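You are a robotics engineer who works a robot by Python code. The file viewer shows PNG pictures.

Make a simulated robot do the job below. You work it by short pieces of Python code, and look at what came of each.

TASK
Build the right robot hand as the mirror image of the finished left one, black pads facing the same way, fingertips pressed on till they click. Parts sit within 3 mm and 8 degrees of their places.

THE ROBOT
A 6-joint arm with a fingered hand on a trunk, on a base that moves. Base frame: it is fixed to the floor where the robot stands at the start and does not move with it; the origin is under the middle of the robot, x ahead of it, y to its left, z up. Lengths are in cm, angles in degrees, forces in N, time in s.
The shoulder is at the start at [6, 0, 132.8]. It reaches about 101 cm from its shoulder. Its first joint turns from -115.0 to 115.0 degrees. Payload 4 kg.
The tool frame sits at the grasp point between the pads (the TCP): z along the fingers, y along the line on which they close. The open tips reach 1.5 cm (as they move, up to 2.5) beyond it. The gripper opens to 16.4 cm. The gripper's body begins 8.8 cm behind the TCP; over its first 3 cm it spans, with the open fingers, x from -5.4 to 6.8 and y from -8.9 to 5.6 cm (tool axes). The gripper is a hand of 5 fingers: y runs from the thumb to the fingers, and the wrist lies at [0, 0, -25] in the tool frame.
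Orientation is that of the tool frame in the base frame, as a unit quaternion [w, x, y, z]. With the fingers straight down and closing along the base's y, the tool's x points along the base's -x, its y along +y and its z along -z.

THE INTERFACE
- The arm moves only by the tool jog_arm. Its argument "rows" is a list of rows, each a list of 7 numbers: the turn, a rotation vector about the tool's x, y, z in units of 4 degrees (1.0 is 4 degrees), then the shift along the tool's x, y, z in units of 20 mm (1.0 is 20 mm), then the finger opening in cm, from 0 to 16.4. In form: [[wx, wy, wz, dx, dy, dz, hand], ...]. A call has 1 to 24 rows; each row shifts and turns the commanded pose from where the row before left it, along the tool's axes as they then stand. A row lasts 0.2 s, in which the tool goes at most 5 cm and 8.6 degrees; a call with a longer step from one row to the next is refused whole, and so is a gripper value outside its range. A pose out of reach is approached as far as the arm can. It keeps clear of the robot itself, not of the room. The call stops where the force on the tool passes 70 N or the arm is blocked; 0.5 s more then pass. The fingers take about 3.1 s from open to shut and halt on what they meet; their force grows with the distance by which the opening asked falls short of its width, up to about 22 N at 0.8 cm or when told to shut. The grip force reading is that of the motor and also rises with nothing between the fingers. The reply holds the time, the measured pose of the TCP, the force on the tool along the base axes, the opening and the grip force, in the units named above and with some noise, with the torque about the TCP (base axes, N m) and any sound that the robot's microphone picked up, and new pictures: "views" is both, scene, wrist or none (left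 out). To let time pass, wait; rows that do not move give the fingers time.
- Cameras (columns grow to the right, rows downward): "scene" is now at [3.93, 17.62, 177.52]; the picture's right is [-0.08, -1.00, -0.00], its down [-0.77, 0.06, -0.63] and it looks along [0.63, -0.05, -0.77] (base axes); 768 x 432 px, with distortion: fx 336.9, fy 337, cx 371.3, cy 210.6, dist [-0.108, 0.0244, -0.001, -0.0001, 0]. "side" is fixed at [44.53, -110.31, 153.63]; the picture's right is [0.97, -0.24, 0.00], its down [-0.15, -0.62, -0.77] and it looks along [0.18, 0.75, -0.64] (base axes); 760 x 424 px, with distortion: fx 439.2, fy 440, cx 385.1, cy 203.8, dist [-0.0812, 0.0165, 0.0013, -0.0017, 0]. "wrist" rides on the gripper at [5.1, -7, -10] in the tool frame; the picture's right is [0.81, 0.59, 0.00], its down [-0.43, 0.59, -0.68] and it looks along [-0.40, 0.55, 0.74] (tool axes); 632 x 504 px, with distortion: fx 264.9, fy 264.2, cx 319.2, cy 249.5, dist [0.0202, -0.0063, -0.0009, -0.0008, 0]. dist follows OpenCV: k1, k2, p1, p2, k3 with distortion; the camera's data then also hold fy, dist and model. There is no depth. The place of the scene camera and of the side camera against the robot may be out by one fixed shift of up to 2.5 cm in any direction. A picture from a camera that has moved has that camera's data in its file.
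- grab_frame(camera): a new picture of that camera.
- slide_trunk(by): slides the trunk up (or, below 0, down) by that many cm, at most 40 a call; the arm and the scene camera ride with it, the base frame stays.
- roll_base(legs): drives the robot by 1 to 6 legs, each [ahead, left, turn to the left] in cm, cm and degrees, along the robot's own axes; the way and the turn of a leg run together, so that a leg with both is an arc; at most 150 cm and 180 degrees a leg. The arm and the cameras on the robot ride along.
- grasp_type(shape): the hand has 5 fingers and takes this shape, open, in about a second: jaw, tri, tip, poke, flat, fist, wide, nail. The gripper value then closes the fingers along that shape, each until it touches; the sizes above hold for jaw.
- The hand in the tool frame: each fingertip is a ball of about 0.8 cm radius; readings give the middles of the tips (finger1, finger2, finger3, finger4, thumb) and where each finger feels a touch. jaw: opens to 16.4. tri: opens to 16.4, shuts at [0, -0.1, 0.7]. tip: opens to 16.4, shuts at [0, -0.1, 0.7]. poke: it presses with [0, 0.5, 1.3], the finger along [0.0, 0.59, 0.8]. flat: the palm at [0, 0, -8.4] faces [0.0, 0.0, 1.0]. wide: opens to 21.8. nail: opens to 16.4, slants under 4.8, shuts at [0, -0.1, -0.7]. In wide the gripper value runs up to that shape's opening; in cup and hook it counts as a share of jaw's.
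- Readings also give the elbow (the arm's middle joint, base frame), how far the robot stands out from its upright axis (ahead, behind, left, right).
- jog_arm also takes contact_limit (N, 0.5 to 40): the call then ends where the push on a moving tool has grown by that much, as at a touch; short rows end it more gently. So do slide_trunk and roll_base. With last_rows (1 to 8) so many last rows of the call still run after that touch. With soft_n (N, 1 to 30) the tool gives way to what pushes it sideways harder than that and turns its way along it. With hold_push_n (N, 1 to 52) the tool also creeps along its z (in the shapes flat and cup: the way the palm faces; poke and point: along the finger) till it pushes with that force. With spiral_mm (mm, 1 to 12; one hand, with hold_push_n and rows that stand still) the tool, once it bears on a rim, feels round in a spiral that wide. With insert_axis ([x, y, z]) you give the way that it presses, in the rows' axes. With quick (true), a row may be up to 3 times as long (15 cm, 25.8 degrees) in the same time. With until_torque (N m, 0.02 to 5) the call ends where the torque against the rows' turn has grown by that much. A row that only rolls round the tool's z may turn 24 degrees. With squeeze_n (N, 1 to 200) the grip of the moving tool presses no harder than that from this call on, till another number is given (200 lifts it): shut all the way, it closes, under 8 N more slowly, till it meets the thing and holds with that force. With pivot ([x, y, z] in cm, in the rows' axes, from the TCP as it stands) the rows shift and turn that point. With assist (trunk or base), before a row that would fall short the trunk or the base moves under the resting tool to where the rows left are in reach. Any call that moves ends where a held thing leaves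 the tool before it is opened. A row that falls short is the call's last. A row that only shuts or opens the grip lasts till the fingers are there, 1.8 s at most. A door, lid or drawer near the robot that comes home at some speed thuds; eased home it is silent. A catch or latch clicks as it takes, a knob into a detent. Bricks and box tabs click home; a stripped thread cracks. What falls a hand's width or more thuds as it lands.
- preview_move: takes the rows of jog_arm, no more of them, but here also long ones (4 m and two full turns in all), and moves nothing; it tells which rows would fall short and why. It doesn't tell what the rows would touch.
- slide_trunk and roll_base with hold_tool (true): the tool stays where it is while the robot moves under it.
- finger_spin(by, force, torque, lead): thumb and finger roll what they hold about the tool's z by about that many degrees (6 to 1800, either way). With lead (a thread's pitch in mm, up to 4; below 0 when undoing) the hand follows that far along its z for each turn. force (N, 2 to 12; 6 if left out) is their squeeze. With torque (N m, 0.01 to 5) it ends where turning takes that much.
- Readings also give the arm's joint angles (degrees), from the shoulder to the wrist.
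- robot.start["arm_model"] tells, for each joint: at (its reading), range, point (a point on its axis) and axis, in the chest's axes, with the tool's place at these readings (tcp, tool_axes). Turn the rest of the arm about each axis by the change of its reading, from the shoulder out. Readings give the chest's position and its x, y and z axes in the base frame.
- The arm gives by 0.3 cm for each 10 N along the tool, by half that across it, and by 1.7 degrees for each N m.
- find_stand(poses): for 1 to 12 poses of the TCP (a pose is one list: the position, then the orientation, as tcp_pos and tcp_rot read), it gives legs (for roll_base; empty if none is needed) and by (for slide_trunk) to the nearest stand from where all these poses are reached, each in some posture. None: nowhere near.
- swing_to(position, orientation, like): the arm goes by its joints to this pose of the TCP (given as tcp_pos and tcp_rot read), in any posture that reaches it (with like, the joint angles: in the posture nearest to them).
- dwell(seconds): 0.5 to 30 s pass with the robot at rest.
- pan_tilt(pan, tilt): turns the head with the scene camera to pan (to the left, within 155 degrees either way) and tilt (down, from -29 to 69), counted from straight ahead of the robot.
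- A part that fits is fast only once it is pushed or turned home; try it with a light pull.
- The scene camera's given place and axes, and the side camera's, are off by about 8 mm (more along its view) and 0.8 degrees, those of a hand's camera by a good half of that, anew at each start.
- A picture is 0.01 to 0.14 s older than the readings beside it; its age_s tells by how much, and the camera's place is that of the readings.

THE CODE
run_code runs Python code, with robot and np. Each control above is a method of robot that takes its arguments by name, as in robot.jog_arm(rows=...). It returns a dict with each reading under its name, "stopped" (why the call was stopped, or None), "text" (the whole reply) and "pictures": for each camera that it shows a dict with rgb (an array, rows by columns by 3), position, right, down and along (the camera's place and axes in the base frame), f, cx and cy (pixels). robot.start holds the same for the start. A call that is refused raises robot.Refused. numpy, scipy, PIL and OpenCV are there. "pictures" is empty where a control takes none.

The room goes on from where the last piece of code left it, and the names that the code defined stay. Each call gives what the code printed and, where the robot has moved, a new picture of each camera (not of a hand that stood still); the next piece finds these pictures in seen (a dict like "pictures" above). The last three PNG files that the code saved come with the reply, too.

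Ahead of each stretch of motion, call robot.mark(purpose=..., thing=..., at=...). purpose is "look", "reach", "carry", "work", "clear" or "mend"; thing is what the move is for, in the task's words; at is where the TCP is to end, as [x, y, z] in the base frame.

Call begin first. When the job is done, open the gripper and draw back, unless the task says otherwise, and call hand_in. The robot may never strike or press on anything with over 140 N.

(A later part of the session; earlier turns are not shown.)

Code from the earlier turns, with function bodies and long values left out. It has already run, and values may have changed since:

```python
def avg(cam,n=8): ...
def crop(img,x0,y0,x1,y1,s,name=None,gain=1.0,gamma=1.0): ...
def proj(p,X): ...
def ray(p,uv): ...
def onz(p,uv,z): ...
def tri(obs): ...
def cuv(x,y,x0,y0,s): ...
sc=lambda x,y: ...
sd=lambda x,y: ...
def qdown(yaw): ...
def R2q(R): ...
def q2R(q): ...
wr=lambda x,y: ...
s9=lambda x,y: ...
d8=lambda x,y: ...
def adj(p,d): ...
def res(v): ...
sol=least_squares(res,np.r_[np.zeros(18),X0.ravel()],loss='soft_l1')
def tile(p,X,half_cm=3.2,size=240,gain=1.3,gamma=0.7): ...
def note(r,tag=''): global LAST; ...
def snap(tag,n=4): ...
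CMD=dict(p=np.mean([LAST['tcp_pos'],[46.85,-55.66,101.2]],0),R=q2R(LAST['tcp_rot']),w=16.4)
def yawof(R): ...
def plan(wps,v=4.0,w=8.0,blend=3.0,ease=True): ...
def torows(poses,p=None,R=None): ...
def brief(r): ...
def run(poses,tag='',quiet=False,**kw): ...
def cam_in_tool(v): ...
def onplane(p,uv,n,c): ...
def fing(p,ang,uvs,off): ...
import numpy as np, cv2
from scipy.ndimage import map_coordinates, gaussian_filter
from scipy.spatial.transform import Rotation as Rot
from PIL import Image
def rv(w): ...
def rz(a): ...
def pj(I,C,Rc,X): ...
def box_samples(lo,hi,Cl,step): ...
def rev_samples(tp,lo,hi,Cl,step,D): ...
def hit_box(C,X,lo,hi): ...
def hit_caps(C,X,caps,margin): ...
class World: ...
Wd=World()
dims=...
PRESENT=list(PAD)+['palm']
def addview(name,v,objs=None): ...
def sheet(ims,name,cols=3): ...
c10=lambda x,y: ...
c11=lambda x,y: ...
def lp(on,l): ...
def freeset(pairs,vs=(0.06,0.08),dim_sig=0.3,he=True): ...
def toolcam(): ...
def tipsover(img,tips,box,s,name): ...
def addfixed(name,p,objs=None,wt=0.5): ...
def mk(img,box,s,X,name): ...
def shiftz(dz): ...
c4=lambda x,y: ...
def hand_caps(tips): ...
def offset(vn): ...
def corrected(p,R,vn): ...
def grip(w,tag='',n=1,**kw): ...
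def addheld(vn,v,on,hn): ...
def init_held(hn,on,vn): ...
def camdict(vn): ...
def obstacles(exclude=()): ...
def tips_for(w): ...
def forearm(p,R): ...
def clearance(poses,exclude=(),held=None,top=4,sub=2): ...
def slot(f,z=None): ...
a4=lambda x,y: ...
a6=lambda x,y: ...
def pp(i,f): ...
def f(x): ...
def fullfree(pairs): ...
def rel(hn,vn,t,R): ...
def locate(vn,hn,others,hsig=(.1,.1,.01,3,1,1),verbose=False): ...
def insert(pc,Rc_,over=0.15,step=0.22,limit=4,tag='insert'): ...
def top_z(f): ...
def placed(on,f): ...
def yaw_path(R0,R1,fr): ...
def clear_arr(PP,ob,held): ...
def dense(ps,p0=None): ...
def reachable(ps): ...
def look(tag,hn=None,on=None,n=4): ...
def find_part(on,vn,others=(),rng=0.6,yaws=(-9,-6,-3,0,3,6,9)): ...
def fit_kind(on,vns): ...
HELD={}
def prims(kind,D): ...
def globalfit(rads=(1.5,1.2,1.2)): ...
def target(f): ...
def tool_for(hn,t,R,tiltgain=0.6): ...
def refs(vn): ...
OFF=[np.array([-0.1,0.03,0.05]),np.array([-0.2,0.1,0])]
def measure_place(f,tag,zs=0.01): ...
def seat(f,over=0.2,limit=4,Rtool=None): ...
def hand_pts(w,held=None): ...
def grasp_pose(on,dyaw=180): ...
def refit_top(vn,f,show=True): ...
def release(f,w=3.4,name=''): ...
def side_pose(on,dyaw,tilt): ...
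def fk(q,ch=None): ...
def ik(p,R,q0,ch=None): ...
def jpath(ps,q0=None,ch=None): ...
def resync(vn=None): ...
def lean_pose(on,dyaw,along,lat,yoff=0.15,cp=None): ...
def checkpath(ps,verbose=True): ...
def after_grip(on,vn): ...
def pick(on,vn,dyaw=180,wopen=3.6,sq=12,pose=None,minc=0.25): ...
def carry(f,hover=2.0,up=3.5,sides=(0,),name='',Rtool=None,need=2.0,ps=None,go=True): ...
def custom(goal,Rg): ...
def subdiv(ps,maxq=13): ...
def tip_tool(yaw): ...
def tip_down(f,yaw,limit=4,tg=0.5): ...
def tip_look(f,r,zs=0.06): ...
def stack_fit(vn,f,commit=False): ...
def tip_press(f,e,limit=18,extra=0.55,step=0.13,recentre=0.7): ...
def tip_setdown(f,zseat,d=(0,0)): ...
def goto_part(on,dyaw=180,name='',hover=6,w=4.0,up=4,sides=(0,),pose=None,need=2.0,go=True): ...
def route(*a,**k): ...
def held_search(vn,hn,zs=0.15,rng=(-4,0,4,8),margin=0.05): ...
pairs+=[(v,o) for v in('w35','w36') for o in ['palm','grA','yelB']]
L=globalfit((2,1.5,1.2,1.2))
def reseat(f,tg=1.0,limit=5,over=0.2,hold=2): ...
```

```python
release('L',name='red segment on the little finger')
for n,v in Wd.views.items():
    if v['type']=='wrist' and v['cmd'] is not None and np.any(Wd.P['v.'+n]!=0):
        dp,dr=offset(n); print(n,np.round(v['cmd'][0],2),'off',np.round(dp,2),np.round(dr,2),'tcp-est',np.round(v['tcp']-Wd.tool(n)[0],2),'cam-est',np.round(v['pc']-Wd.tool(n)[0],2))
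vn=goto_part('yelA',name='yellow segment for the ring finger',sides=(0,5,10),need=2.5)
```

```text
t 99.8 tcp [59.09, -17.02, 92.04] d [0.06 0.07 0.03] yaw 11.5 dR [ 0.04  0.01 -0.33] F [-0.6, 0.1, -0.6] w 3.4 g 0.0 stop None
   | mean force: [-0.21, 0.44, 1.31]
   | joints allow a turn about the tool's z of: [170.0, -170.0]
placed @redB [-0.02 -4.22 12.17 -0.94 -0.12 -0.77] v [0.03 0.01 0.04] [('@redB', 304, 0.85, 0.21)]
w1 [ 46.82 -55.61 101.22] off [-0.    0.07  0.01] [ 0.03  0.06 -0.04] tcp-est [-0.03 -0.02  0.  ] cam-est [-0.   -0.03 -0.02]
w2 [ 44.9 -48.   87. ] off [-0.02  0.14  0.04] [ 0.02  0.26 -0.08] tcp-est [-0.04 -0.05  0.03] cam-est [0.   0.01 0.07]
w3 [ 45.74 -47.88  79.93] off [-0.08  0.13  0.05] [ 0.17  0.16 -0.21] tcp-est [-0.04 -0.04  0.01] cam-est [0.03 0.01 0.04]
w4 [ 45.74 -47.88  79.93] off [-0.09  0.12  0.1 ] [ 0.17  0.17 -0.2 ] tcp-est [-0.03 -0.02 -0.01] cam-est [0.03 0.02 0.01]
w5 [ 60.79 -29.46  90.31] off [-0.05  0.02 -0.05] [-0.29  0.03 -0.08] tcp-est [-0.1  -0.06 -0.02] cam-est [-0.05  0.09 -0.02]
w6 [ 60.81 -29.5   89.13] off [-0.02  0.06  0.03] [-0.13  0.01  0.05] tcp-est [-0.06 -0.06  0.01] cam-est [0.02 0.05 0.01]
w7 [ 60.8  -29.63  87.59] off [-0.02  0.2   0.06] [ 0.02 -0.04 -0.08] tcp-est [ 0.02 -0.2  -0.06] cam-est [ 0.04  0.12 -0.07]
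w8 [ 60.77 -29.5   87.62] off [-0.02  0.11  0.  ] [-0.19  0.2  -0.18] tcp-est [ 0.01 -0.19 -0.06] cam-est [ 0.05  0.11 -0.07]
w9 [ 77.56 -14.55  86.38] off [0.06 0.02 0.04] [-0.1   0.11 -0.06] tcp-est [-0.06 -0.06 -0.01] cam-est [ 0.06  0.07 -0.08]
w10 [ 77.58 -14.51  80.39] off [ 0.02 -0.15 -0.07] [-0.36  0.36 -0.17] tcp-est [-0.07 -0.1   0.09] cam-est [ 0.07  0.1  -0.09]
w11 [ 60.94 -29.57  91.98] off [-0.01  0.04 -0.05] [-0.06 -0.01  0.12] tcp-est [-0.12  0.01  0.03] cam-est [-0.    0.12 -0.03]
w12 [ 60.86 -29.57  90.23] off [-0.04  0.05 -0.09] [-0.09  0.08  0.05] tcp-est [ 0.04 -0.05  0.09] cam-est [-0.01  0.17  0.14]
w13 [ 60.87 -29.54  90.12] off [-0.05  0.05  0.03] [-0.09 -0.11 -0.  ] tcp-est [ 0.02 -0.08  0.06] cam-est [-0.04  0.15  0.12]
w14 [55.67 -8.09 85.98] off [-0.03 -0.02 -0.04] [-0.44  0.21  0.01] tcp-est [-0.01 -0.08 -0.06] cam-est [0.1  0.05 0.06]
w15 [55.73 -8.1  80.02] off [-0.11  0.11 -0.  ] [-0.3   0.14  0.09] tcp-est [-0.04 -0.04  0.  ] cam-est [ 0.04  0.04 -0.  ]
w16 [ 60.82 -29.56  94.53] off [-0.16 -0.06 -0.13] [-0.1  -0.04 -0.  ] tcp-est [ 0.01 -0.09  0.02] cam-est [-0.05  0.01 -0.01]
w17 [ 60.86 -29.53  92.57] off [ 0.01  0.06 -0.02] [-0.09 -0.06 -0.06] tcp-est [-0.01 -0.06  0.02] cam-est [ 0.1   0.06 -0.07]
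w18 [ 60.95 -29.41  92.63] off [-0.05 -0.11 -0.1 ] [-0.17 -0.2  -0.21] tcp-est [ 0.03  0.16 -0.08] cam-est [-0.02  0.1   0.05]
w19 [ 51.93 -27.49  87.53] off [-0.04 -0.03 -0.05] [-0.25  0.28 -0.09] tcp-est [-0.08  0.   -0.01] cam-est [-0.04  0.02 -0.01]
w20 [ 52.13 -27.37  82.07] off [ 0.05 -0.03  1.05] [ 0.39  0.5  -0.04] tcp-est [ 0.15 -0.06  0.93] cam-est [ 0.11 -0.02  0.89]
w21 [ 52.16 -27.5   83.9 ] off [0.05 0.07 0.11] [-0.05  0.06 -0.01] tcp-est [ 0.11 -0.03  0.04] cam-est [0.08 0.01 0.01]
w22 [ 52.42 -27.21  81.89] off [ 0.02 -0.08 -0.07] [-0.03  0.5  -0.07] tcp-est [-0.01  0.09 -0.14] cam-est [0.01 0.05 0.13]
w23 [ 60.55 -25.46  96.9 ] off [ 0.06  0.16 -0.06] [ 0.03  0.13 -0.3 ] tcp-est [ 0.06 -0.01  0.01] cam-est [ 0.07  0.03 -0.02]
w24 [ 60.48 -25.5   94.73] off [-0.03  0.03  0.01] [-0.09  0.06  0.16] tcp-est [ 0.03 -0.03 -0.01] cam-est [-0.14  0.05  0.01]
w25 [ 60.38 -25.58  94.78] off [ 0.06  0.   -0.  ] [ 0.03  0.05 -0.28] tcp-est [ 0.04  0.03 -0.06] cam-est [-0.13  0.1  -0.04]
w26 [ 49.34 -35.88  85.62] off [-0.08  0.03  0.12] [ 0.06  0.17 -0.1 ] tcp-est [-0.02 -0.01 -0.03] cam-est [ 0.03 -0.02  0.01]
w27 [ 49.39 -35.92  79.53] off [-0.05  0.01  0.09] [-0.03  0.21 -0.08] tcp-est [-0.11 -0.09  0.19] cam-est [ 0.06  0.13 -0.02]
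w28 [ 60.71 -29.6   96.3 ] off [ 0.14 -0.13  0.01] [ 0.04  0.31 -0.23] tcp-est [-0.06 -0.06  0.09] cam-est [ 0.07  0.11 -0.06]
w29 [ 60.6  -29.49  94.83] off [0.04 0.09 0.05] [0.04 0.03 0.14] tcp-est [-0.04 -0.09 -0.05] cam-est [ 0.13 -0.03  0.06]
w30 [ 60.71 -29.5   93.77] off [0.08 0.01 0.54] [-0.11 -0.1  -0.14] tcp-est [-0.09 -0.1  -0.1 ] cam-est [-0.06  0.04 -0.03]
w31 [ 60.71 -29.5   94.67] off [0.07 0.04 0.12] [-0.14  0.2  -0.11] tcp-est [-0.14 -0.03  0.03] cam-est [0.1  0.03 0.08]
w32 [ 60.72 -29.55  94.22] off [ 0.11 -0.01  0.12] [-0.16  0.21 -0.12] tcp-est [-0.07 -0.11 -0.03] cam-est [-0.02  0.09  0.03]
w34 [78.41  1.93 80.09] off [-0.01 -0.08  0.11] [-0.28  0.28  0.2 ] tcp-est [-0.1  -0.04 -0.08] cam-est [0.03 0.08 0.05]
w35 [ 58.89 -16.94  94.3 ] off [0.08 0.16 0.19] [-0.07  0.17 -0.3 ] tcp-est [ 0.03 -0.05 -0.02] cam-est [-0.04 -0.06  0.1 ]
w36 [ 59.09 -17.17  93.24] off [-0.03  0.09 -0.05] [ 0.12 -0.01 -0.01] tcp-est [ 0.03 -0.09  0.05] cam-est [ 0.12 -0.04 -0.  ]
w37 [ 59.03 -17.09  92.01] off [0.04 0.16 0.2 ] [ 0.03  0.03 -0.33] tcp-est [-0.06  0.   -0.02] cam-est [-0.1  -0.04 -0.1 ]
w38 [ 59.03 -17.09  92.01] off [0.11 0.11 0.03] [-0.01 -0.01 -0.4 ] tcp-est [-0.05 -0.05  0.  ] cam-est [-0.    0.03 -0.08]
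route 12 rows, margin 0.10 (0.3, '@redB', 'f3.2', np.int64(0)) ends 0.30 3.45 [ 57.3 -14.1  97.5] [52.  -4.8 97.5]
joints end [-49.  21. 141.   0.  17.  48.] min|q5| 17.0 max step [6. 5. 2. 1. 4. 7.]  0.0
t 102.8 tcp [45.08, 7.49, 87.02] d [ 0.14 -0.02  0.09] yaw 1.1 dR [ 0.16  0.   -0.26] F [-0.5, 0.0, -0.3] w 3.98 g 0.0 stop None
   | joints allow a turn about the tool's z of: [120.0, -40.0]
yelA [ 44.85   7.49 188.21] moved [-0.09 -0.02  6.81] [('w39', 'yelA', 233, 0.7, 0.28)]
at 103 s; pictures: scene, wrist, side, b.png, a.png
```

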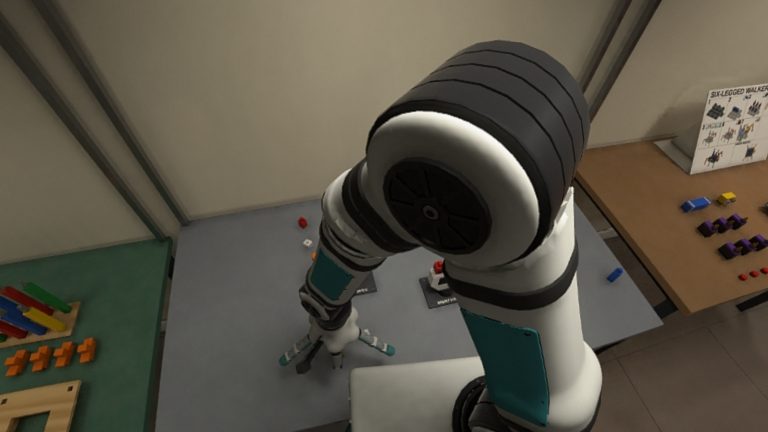

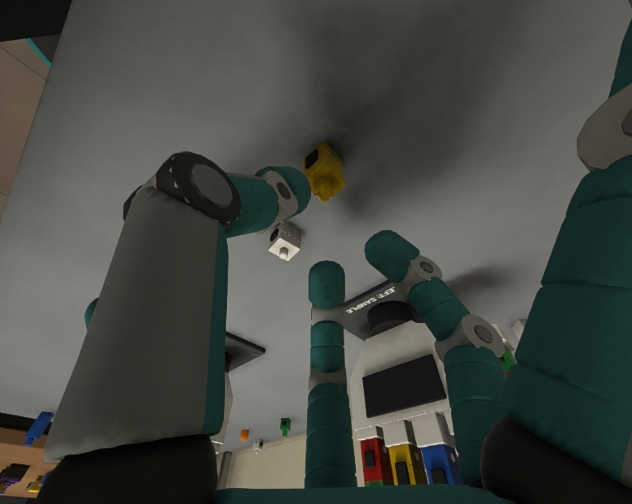

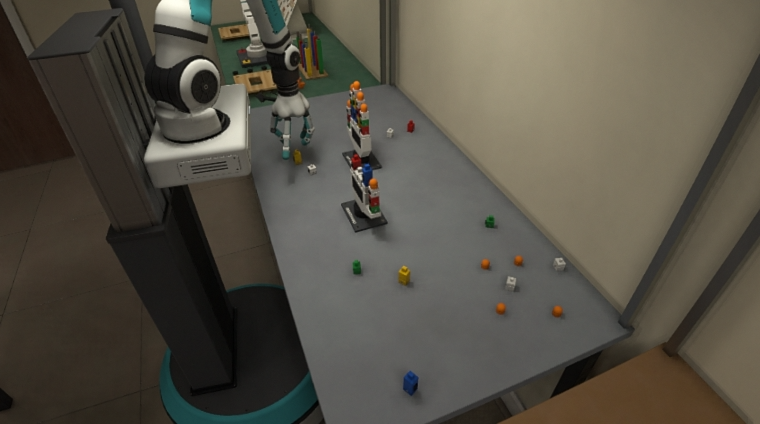

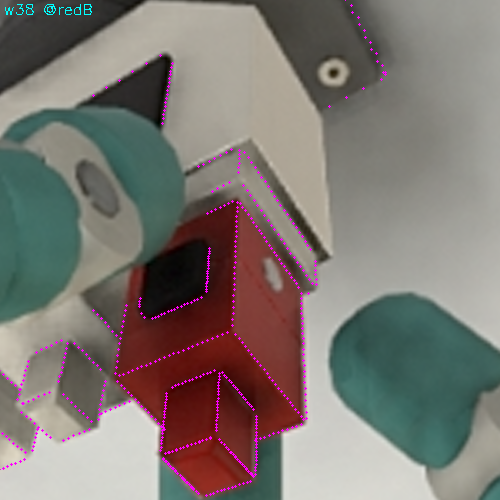

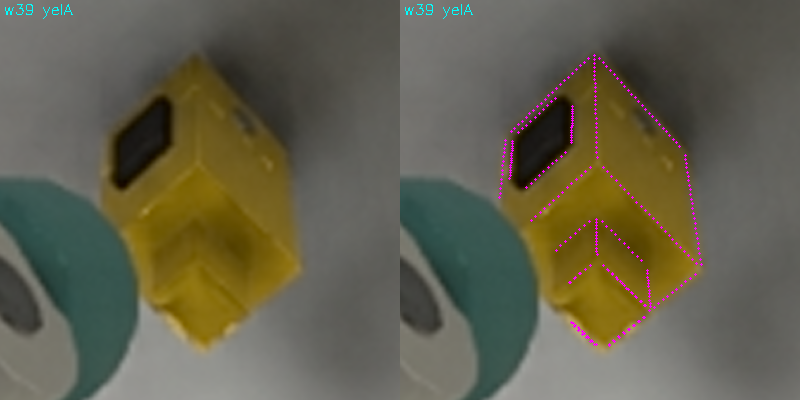

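```python
fit_kind('yelA',[vn]); find_part('whiteB',vn,rng=0.3)
def seat(f,over=0.2,limit=4):
    for stage in (0,1):
        hn=HELD['hn']; vn=HELD['vn']; t,R=target(f); pt,Rt=tool_for(hn,t,R,0.75)
        pc,Rc_=corrected(pt,Rt,vn); dp,dr=offset(vn); h=CMD['p'][2]-pc[2]
        sh=np.linalg.norm((pc-CMD['p'])[:2]); an=np.degrees(Rot.from_matrix(Rc_@CMD['R'].T).magnitude())
        if stage==0 and (sh>0.12 or an>1.6) and h>1.45:
            run([(pc+[0,0,x],Rc_,0) for x in ((h+1.42)/2,1.42)],'align',quiet=True); measure_place(f,'align '+f)
        else: break
    hs=[x for x in (h-0.25,) if x>1.45]+[x for x in [1.35,1.18,0.98,0.75,0.5,0.27,0.08,-0.07,-over] if x<h-0.03]
    r=run([(pc+[0,0,x],Rc_,0) for x in hs],'seat',contact_limit=limit)
    v2,e=measure_place(f,'seat '+f,zs=0.04)
    if r['stopped']:
        CMD.update(p=np.r_[pc[:2],0.5*(resync()[0][2]+Wd.tool(v2)[0][2]-dp[2]-0.03*max(r['contact_force'][2],0))],R=Rc_); Wd.views[v2]['cmd']=(CMD['p'].copy(),CMD['R'].copy())
    sheet([Wd.show(v2,[hn]+refs(v2),size=480,half=70,centre=(335,215),gain=1.6,draw=d) for d in (0,1)],'a.png',2); return e
def brief(r):
    R=q2R(r['tcp_rot']); l=[x for x in r['text'].split('\n') if x.startswith(('touch','heard','out of','mean'))or not x.startswith(('t:','tcp_','contact_force','torque','width','grasp_force','shape','fingertips','joint','elbow','trunk travel','robot x','stands out','chest','head pan','stopped in'))]
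    print('t',r['t'],'tcp',r['tcp_pos'],'d',np.round(np.array(r['tcp_pos'])-CMD['p'],2),'yaw %.1f'%yawof(R),'F',r['contact_force'],'w',r['width'],'g',r['grasp_force'],'stop',(r['stopped'] or '')[:45],'|',' | '.join(l))
def resetoff(): OFF[:]=[np.array([0.03,0.03,0.05]),np.array([-0.08,0.1,-0.12])]
hn=pick('yelA',vn,sq=12); resetoff()
if hn and LAST['width']>1.9: vn=carry('R',name='yellow segment onto the ring finger peg',sides=(0,-5,-10),need=2.5,hover=1.8)
```

```text
d.Hyellow [3.31] d.a0yellow [0.8] d.a1yellow [2.18] [ 44.95   7.43 188.73] [('w39', 'yelA', 232, 0.74, 0.2)]
whiteB [ 48.51   1.12 196.33] moved [-0.15  0.16  8.63] [('w39', 'whiteB', 142, 0.84, 0.18)]
down clearance ('whiteB', (3.0, 'f3.1', 5))
joints end [-49.  33. 139.  -0.   8.  40.] min|q5| 7.9 max step [0. 3. 1. 0. 2. 3.]  0.0
t 105.8 tcp [44.97, 7.54, 80.91] d [0.18 0.12 0.05] yaw 8.8 F [-0.2, -0.1, -0.2] w 2.31 g 12.0 stop  | mean force: [0.07, 0.09, -0.08] | touch: [-, [0.95, 0.82, 0.55], [-0.73, 0.84, 0.62], -, [0.05, -1.3, 0.54]]
expected [  0.01   0.    -2.99 -90.01   0.21   0.12] held [  0.     0.1   -2.94 -89.28  -0.27   0.68] [('w40', 'held8', 238, 0.72, 0.2)]
route 13 rows, margin 0.10 (0.53, 'palm', 'held', np.int64(12)) ends -0.12 0.53 [52.1 -6.3 99.5] [ 59.  -19.4  99.5]
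seat clearance [('@redB', 0.11, 'f2.2', 0), ('palm', 0.82, 'f3.2', 0), ('@orA', 1.14, 'f4.1', 0)]
joints end [  5.  10. 136.  -0.  33. -12.] min|q5| 10.3 max step [7. 6. 3. 1. 5. 7.] BAD 0.0
NOT GOING
at 106 s; pictures: scene, wrist, side, b.png
```

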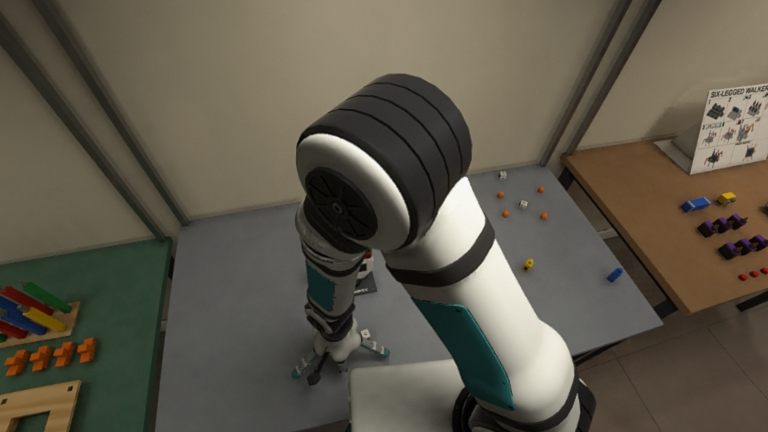

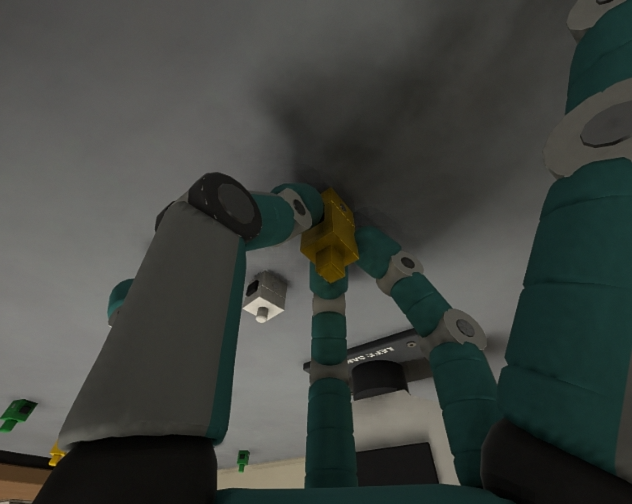

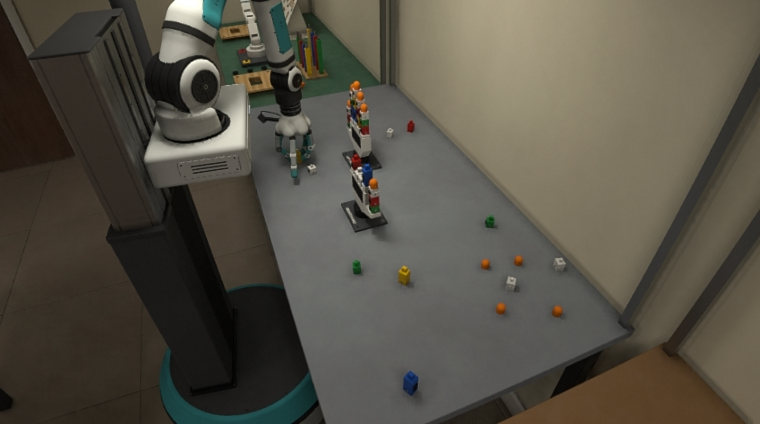

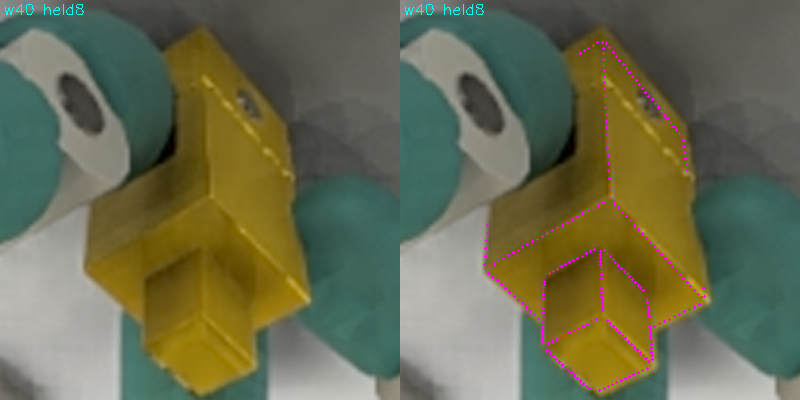

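```python
for k,x in dict(Hyellow=3.58,a0yellow=1.0,a1yellow=2.45).items(): Wd.P['d.'+k][0]=dims[k]=x
Wd.P['o.yelA'][:2]=[44.83,7.5]; Wd.P['o.held8'][:]=[0,0.03,-2.99,-89.5,0,0]; Wd.coarse('w39','yelA',0.2,(-2,0,2),0.04); Wd.coarse('w40','held8',0.2,(-2,0,2),0.04)
fr={'o.yelA':(None,[.3,.3,0,5,0,0]),'o.held8':(None,[.2,.2,.03,5,1,1]),'d.Hyellow':(None,.1),'d.a0yellow':(None,.1),'d.a1yellow':(None,.1)}
print(Wd.fit([('w39','yelA'),('w40','held8')],fr,rads=(1.5,1.2,1.2),margin=0.15,verbose=False),[np.round(Wd.P[k],2) for k in fr])
for k in ['Hyellow','a0yellow','a1yellow']: dims[k]=float(Wd.P['d.'+k][0])
sheet([Wd.show('w39',['yelA'],size=400,gain=1.7),Wd.show('w40',['held8'],size=400,half=52,centre=(330,232),gain=1.7)],'b.png',2)
_clear_arr=clear_arr
def clear_arr(PP,ob,held):
    out=_clear_arr(PP,ob,held); S=np.array(LAST['chest position'])+np.array(LAST['chest axes']).T@[5.93,0.07,0]
    for i,(p,R,w) in enumerate(PP):
        if np.linalg.norm(p+R@[0,0,-25]-S)<29.95: out[i]=(-2,'ELBOW','')
    return out
if Wd.last[1][3]>0.75: vn=carry('R',name='yellow segment onto the ring finger peg',sides=(0,2,4),need=2.5,hover=1.8)
```

```text
[('w39', 'yelA', 232, 0.7, 0.29), ('w40', 'held8', 243, 0.85, 0.19)] [array([ 44.83,   7.51,   0.  , 188.17,   0.  ,   0.  ]), array([ -0.12,  -0.02,  -2.98, -88.28,   0.42,   0.7 ]), array([3.57]), array([1.1]), array([2.48])]
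route 14 rows, margin 0.10 (0.56, 'palm', 'held', np.int64(13)) ends -0.12 0.56 [ 52.1  -6.3 101.1] [ 57.7 -16.8 101.1]
seat clearance [('@redB', 0.31, 'f2.2', 0), ('palm', 0.88, 'f2.2', 0), ('@orA', 1.12, 'f4.1', 0)]
joints end [  5.  10. 136.  -1.  34. -11.] min|q5| 10.2 max step [6. 6. 2. 1. 5. 6.]  0.0
t 109.1 tcp [59.59, -20.04, 95.38] d [ 0.1   0.03 -0.18] yaw 6.5 F [-0.1, 0.3, -0.5] w 2.28 g 12.0 stop  | touch: [-, [1.07, 0.86, 0.58], [-0.71, 0.88, 0.61], -, [-0.01, -1.39, 0.64]]
w41 v [-0.03 -0.01  0.01  0.03  0.01  0.02] held [ -0.14  -0.02  -2.97 -88.76   0.96   1.13] REL (array([-0.12,  0.01,  1.64]), array([-0.8,  0.5, -0.3])) [('palm', 279, 0.77, 0.3), ('@blueA', 57, 0.89, 0.2), ('@redB', 307, 0.84, 0.2), ('held8', 241, 0.91, 0.19)]
at 109 s; pictures: scene, wrist, side, b.png, a.png
```

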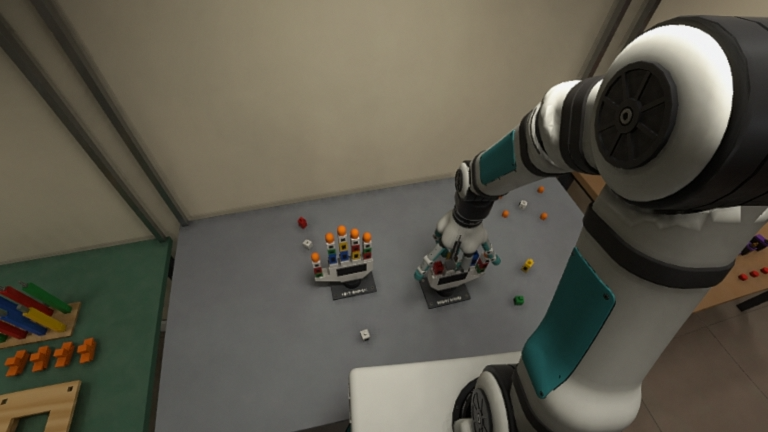

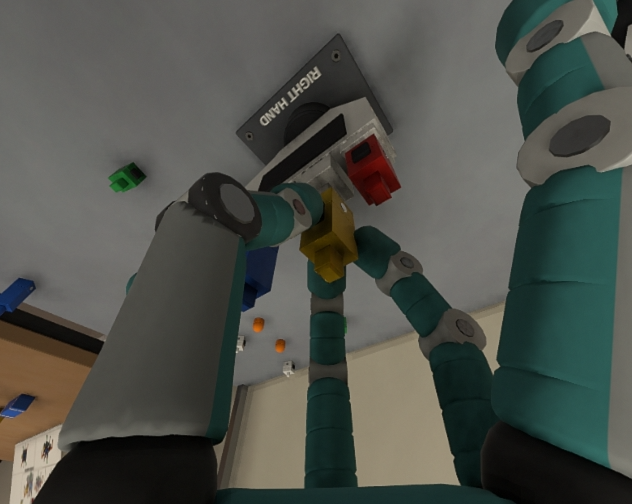

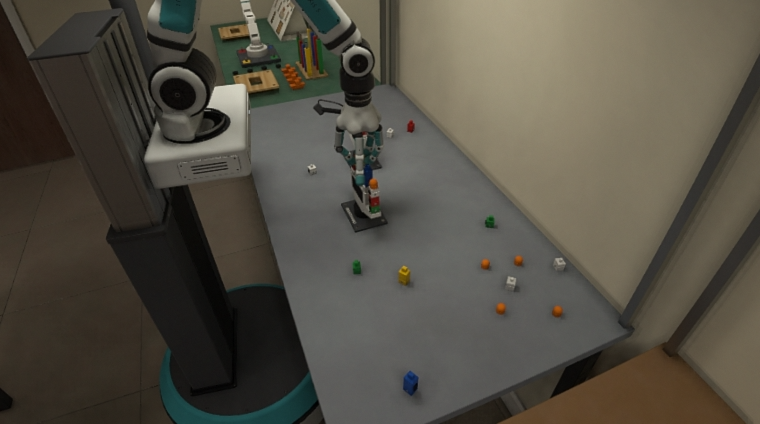

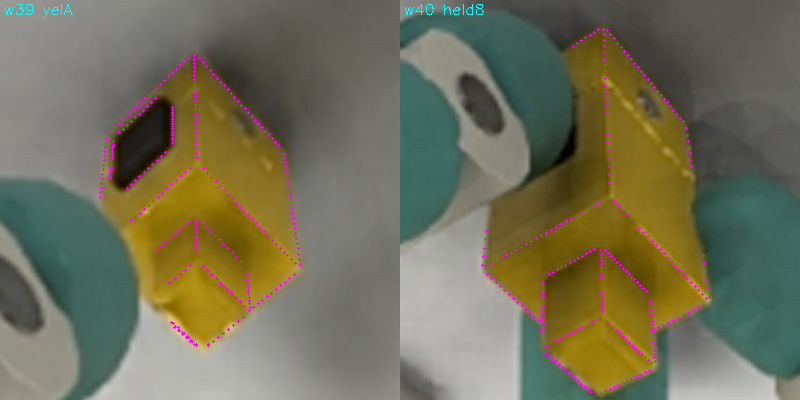

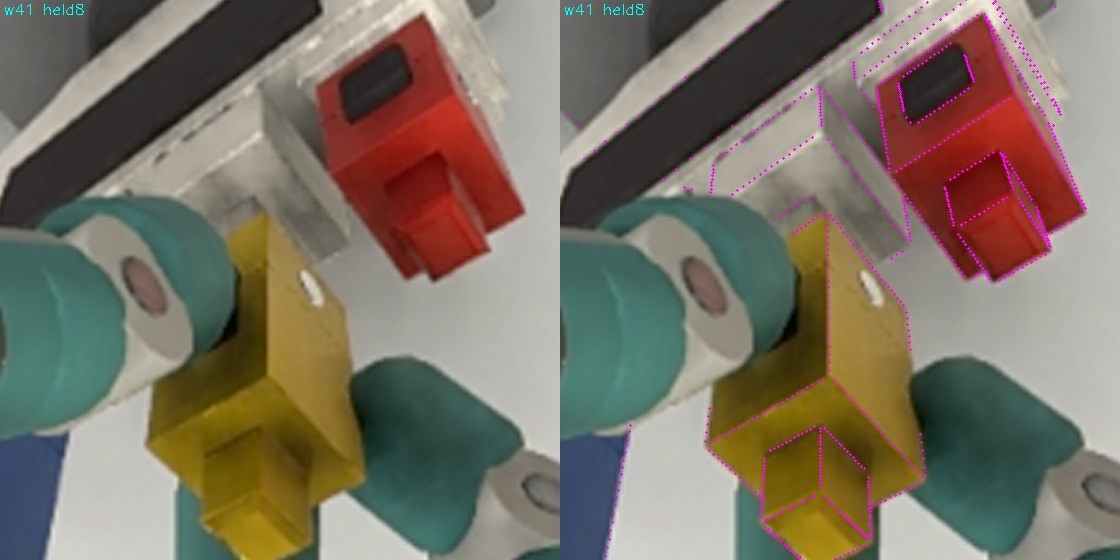

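```python
e=seat('R')
if abs(e[0][2])<0.22:
    release('R',name='yellow segment on the ring finger')
    vn=goto_part('grC',name='green segment for the little finger',sides=(0,5,-5),need=2.5)
```

```text
t 111.1 tcp [59.44, -20.15, 93.83] d [ 0.06 -0.1   0.11] yaw 6.5 F [1.7, 2.1, 2.0] w 2.26 g 12.0 stop  | touch: [-, [1.05, 0.86, 0.63], [-0.7, 0.86, 0.61], -, [0.01, -1.44, 0.7]]
w42 v [ 0.01  0.05  0.03  0.06 -0.03  0.05] held [ -0.2   -0.02  -2.94 -88.68   1.11   1.85] REL (array([-0.01, -0.03,  0.06]), array([-1. ,  0.6, -0.2])) [('palm', 292, 0.78, 0.29), ('@blueA', 60, 0.88, 0.1), ('@redB', 335, 0.85, 0.19), ('held8', 242, 0.88, 0.22)]
t 112.6 tcp [59.52, -20.2, 93.69] d [ 0.14 -0.15 -0.03] yaw 6.5 F [-0.2, 0.0, -0.5] w 3.39 g 0.0 stop  | mean force: [0.7, 0.41, 0.74]
placed @yelA [ 0.01 -1.43 12.97  1.93 -0.25 -0.07] v [-0.04 -0.01  0.05] [('@yelA', 283, 0.89, 0.18)]
route 13 rows, margin 0.10 (0.24, '@yelA', 'f2.2', np.int64(0)) ends 0.24 3.41 [ 60.  -20.3  99.2] [ 74.8 -26.9  99.2]
joints end [14. 62. 63.  0. 55. 11.] min|q5| 33.8 max step [ 2.  7. 10.  0.  5.  3.]  0.0
t 116.3 tcp [90.18, -34.12, 85.87] d [-0.1  -0.34 -0.01] yaw -26.0 F [-0.2, -0.3, -0.3] w 4.03 g 0.1 stop  | 
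grC [ 90.33 -33.79 153.76] moved [ 0.04 -0.01 -0.66] [('w44', 'grC', 239, 0.84, 0.17)]
at 116 s; pictures: scene, wrist, side, b.png, a.png
```

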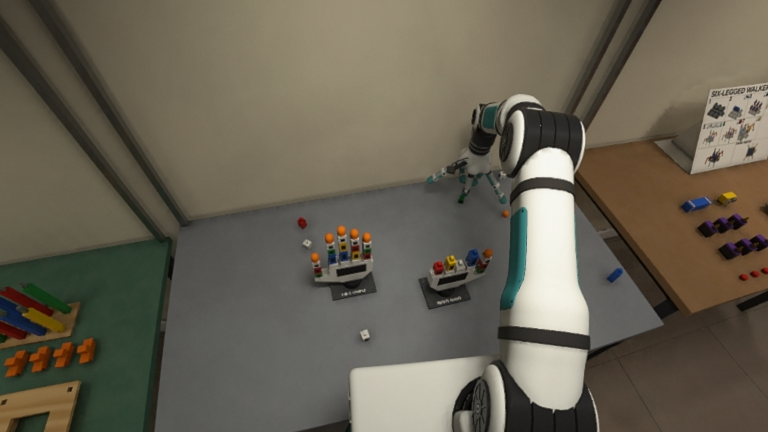

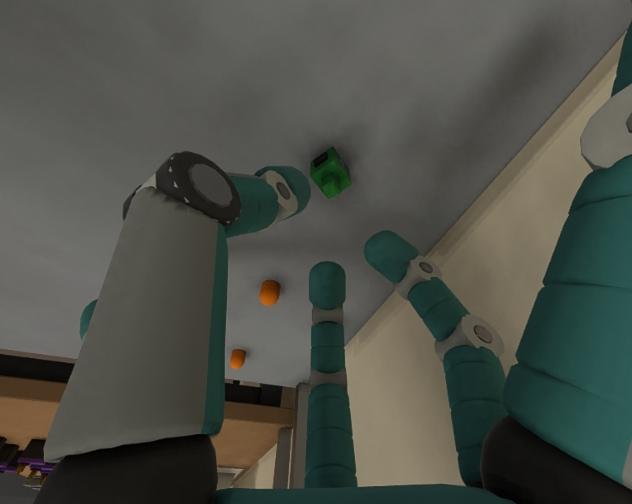

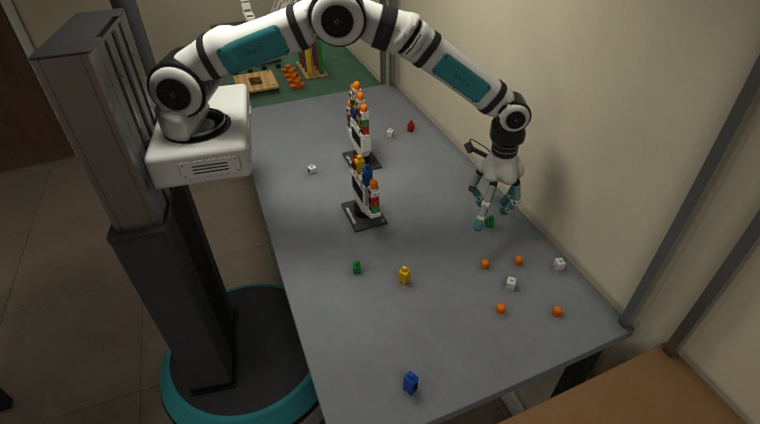

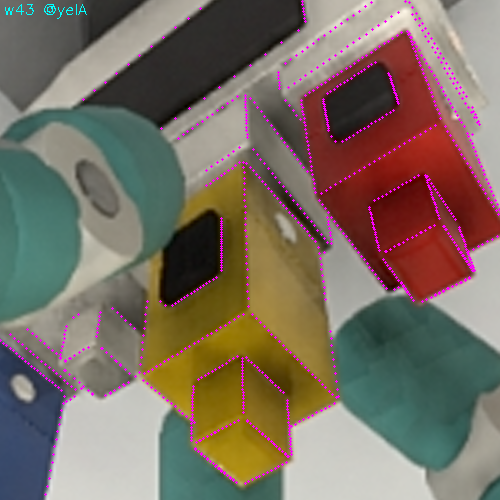

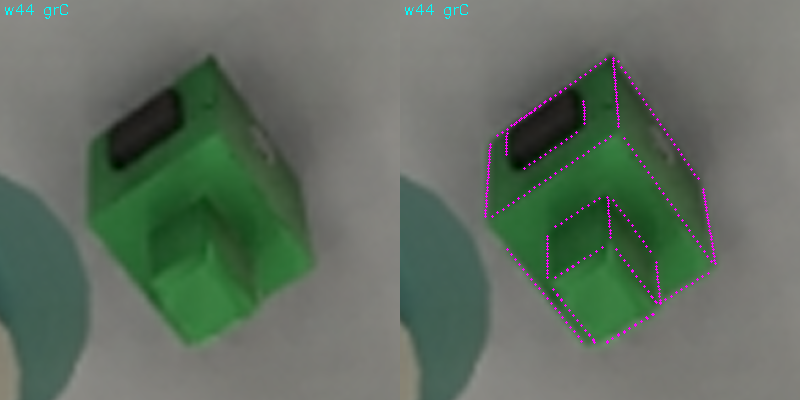

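```python
sdv=avg('side',10); scv=avg('scene',10)
p=adj(scv,sol.x[:6]); addfixed('h2',p); Wd.P['v.h2'][:]=Wd.P['v.h1']
addfixed('s2',adj(sdv,sol.x[6:12])); Wd.P['v.s2'][:]=Wd.P['v.s0']
far=[o for o in PRESENT if o not in('grC','orC','whiteE','whiteD','orE','orD','grA','yelB','blueB')]
print(np.mean([l[3] for l in Wd.fit([('h2',o) for o in far],{'v.h2':(None,[.3,.3,.3,.2,.2,.2])},rads=(2,1.5,1.2),verbose=False)]),np.round(Wd.P['v.h2'],2))
a=np.radians(8.05); nW=np.array([np.cos(a),np.sin(a),0]); tW=np.array([-np.sin(a),np.cos(a),0]); E0=Wd.pose('whiteE')[0]; print(E0)
zt=Wd.P['zt'][0]
# table's back edge, as distance behind whiteE
for vn_,uvs in [('w44',[(628,32),(520,150),(350,335)]),('w33',[(585,178),(470,292),(355,398)]),('w9',[(5,238),(90,275),(240,329),(430,386)]),('s0',[(510,200),(575,271),(615,313)])]:
    print(vn_,np.round((onz(camdict(vn_),uvs,zt)-E0)@nW,2))
print('skirting',(onz(camdict('h0'),[cuv(930,782,490,130,8),cuv(1012,760,490,130,8)],0)-E0)@nW)
def wallimg(vn_,d,s0=-15,s1=75,z0=82,z1=135,res=0.25):
    S,Z=np.meshgrid(np.arange(s1,s0,-res),np.arange(z1,z0,-res)); X=(E0*[1,1,0]+nW*d)+S[...,None]*tW+Z[...,None]*[0,0,1]
    C,Rc=Wd.cam(vn_); uv=pj(Wd.views[vn_]['I'],C,Rc,X.reshape(-1,3)).reshape(S.shape+(2,)).astype(np.float32)
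    return cv2.remap(Wd.views[vn_]['img'],uv,None,cv2.INTER_LINEAR)
def hp(im):
    g=np.log(im.mean(2)+5); return gaussian_filter(g,2)-gaussian_filter(g,14)
ims=[np.clip(128+hp(wallimg(v_,4))*5000,0,255).astype(np.uint8) for v_ in ['s0','h0','h1','s2']]
Image.fromarray(cv2.resize(np.vstack([np.hstack(ims[:2]),np.hstack(ims[2:])]),None,fx=1.7,fy=1.7)).save('a.png')
crop(scv['avg'],520,0,700,260,5,'b.png',1.6,0.8)
```

```text
0.6425 [ 0.47  0.97 -0.52 -0.03  0.04 -0.16]
[ 99.88837867 -51.35098977  77.92575823]
w44 [4.21 4.07 3.5 ]
w33 [4.27 4.58 3.67]
w9 [4.48 5.68 6.41 4.23]
s0 [4.07 3.17 3.18]
skirting [3.37729421 3.64576031]
at 116 s; pictures: a.png, b.png
```

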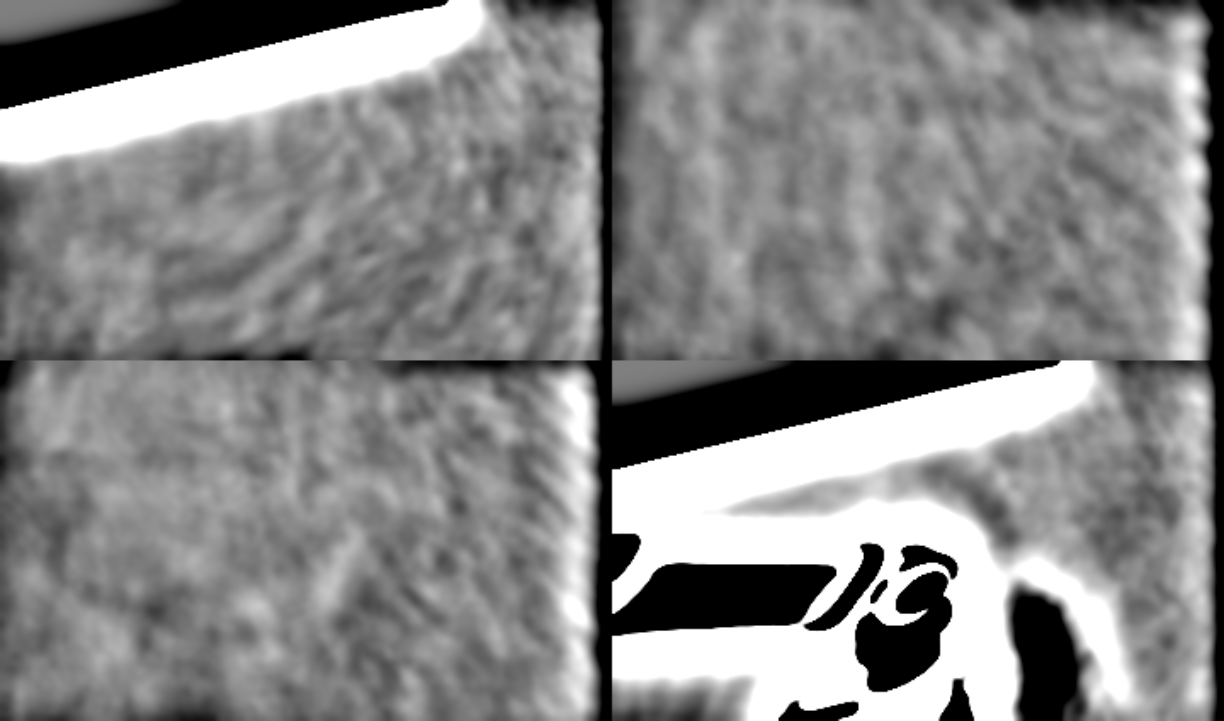

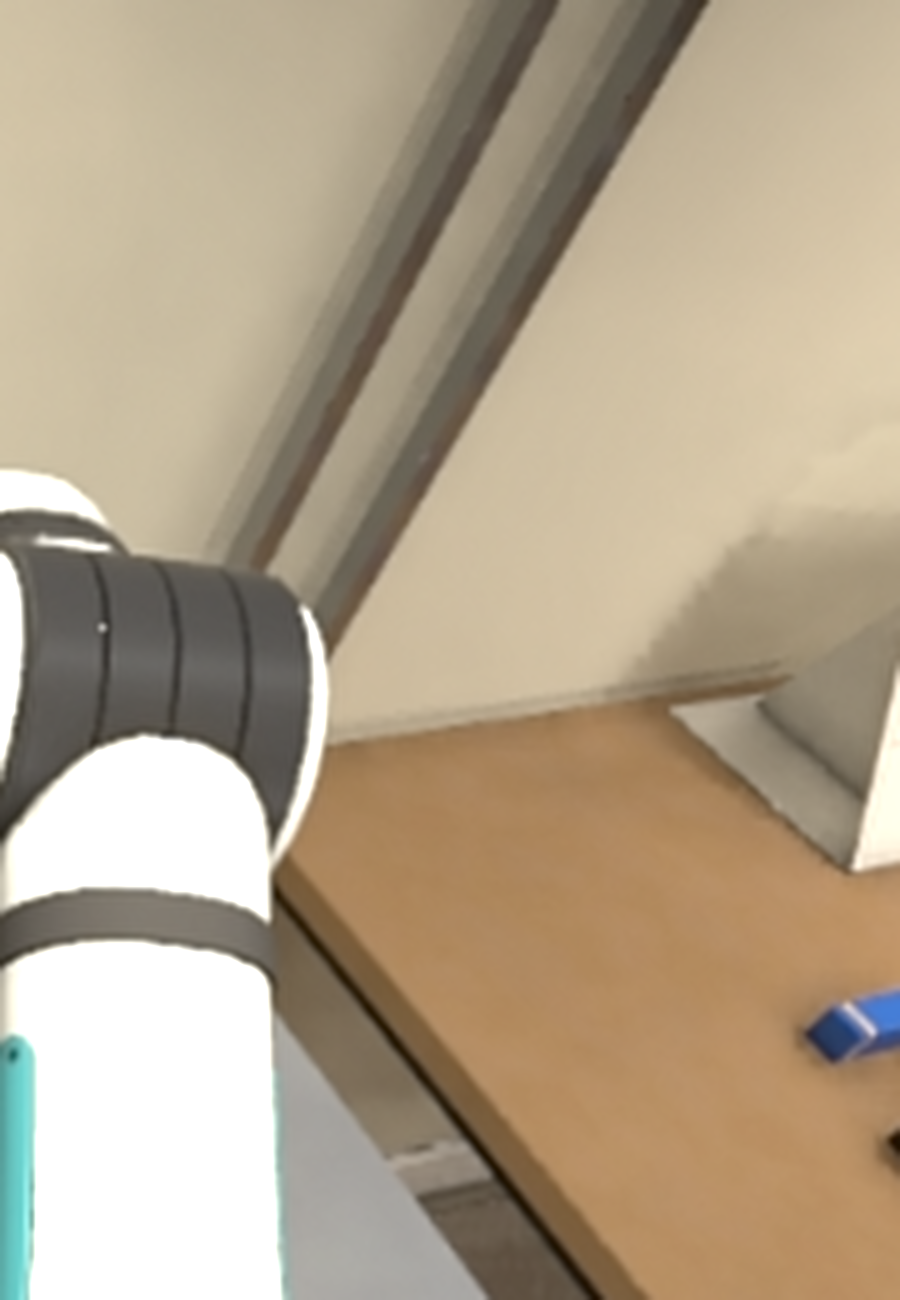

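```python
WALL=103.9
print(locate('w44',None,['orC','orE','grC']),np.round(Wd.P['v.w44'],2)); find_part('grC','w44',rng=0.15,yaws=(-2,0,2))
hn=pick('grC','w44',sq=12); resetoff()
if hn and LAST['width']>1.9: vn=carry('L',name='green segment onto the little finger',sides=(0,-4,-8),need=2.5,hover=1.8)
```

```text
[('w44', 'orC', 49, 1.0, 0.2), ('w44', 'orE', 12, 1.0, 0.08), ('w44', 'grC', 239, 0.83, 0.08)] [-0.02  0.04  0.1  -0.01 -0.    0.02]
grC [ 90.33 -33.79 153.94] moved [ 0.   -0.    0.18] [('w44', 'grC', 239, 0.84, 0.09)]
down clearance ('orB', (2.9, 'f4.2', 5))
joints end [14. 69. 60.  0. 51. 11.] min|q5| 50.9 max step [0. 2. 1. 0. 1. 0.]  0.0
t 119.5 tcp [90.67, -33.69, 79.87] d [ 0.23 -0.18  0.08] yaw -25.9 F [-0.1, -0.2, -0.2] w 2.22 g 12.1 stop  | mean force: [0.06, 0.02, 0.13] | touch: [-, [0.18, 0.72, 0.36], [-0.95, 1.04, 0.72], -, [-0.2, -0.89, 0.38]]
expected [  0.14  -0.05  -1.91 -90.17  -0.06  -0.36] held [  0.4   -0.32  -1.92 -96.36   0.1   -1.51] [('w45', 'held9', 153, 0.29, 0.49)]
route 14 rows, margin 0.10 (-0.08, '@blueA', 'f4.2', np.int64(13)) ends -0.14 -0.08 [ 74.9 -25.1 100.5] [ 63.1 -18.8 100.5]
seat clearance [('@blueA', -0.45, 'f4.2', 0), ('@redB', 0.33, 'f5.2', 0), ('@orA', 0.65, 'f4.2', 1)]
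joints end [  0.   8. 137.   2.  35. -16.] min|q5| 35.0 max step [2. 7. 9. 0. 4. 3.]  0.0
t 123.5 tcp [59.5, -16.87, 96.38] d [ 0.17 -0.11 -0.1 ] yaw 13.6 F [-1.2, -0.2, 0.8] w 2.09 g 11.8 stop  | touch: [-, [0.08, 0.9, 0.44], [-0.95, 1.16, 0.86], -, [-0.26, -1.01, 0.5]]
w46 v [-0.06  0.    0.07  0.05 -0.05  0.04] held [  0.51  -0.34  -1.92 -97.63  -0.41  -3.64] REL (array([-0.09,  0.25,  1.8 ]), array([ 2.6, -0.1, -1.4])) [('palm', 241, 0.87, 0.2), ('@redB', 184, 0.84, 0.08), ('@yelA', 43, 0.74, 0.19), ('held9', 156, 0.35, 0.38)]
at 124 s; pictures: scene, wrist, side, b.png, a.png
```

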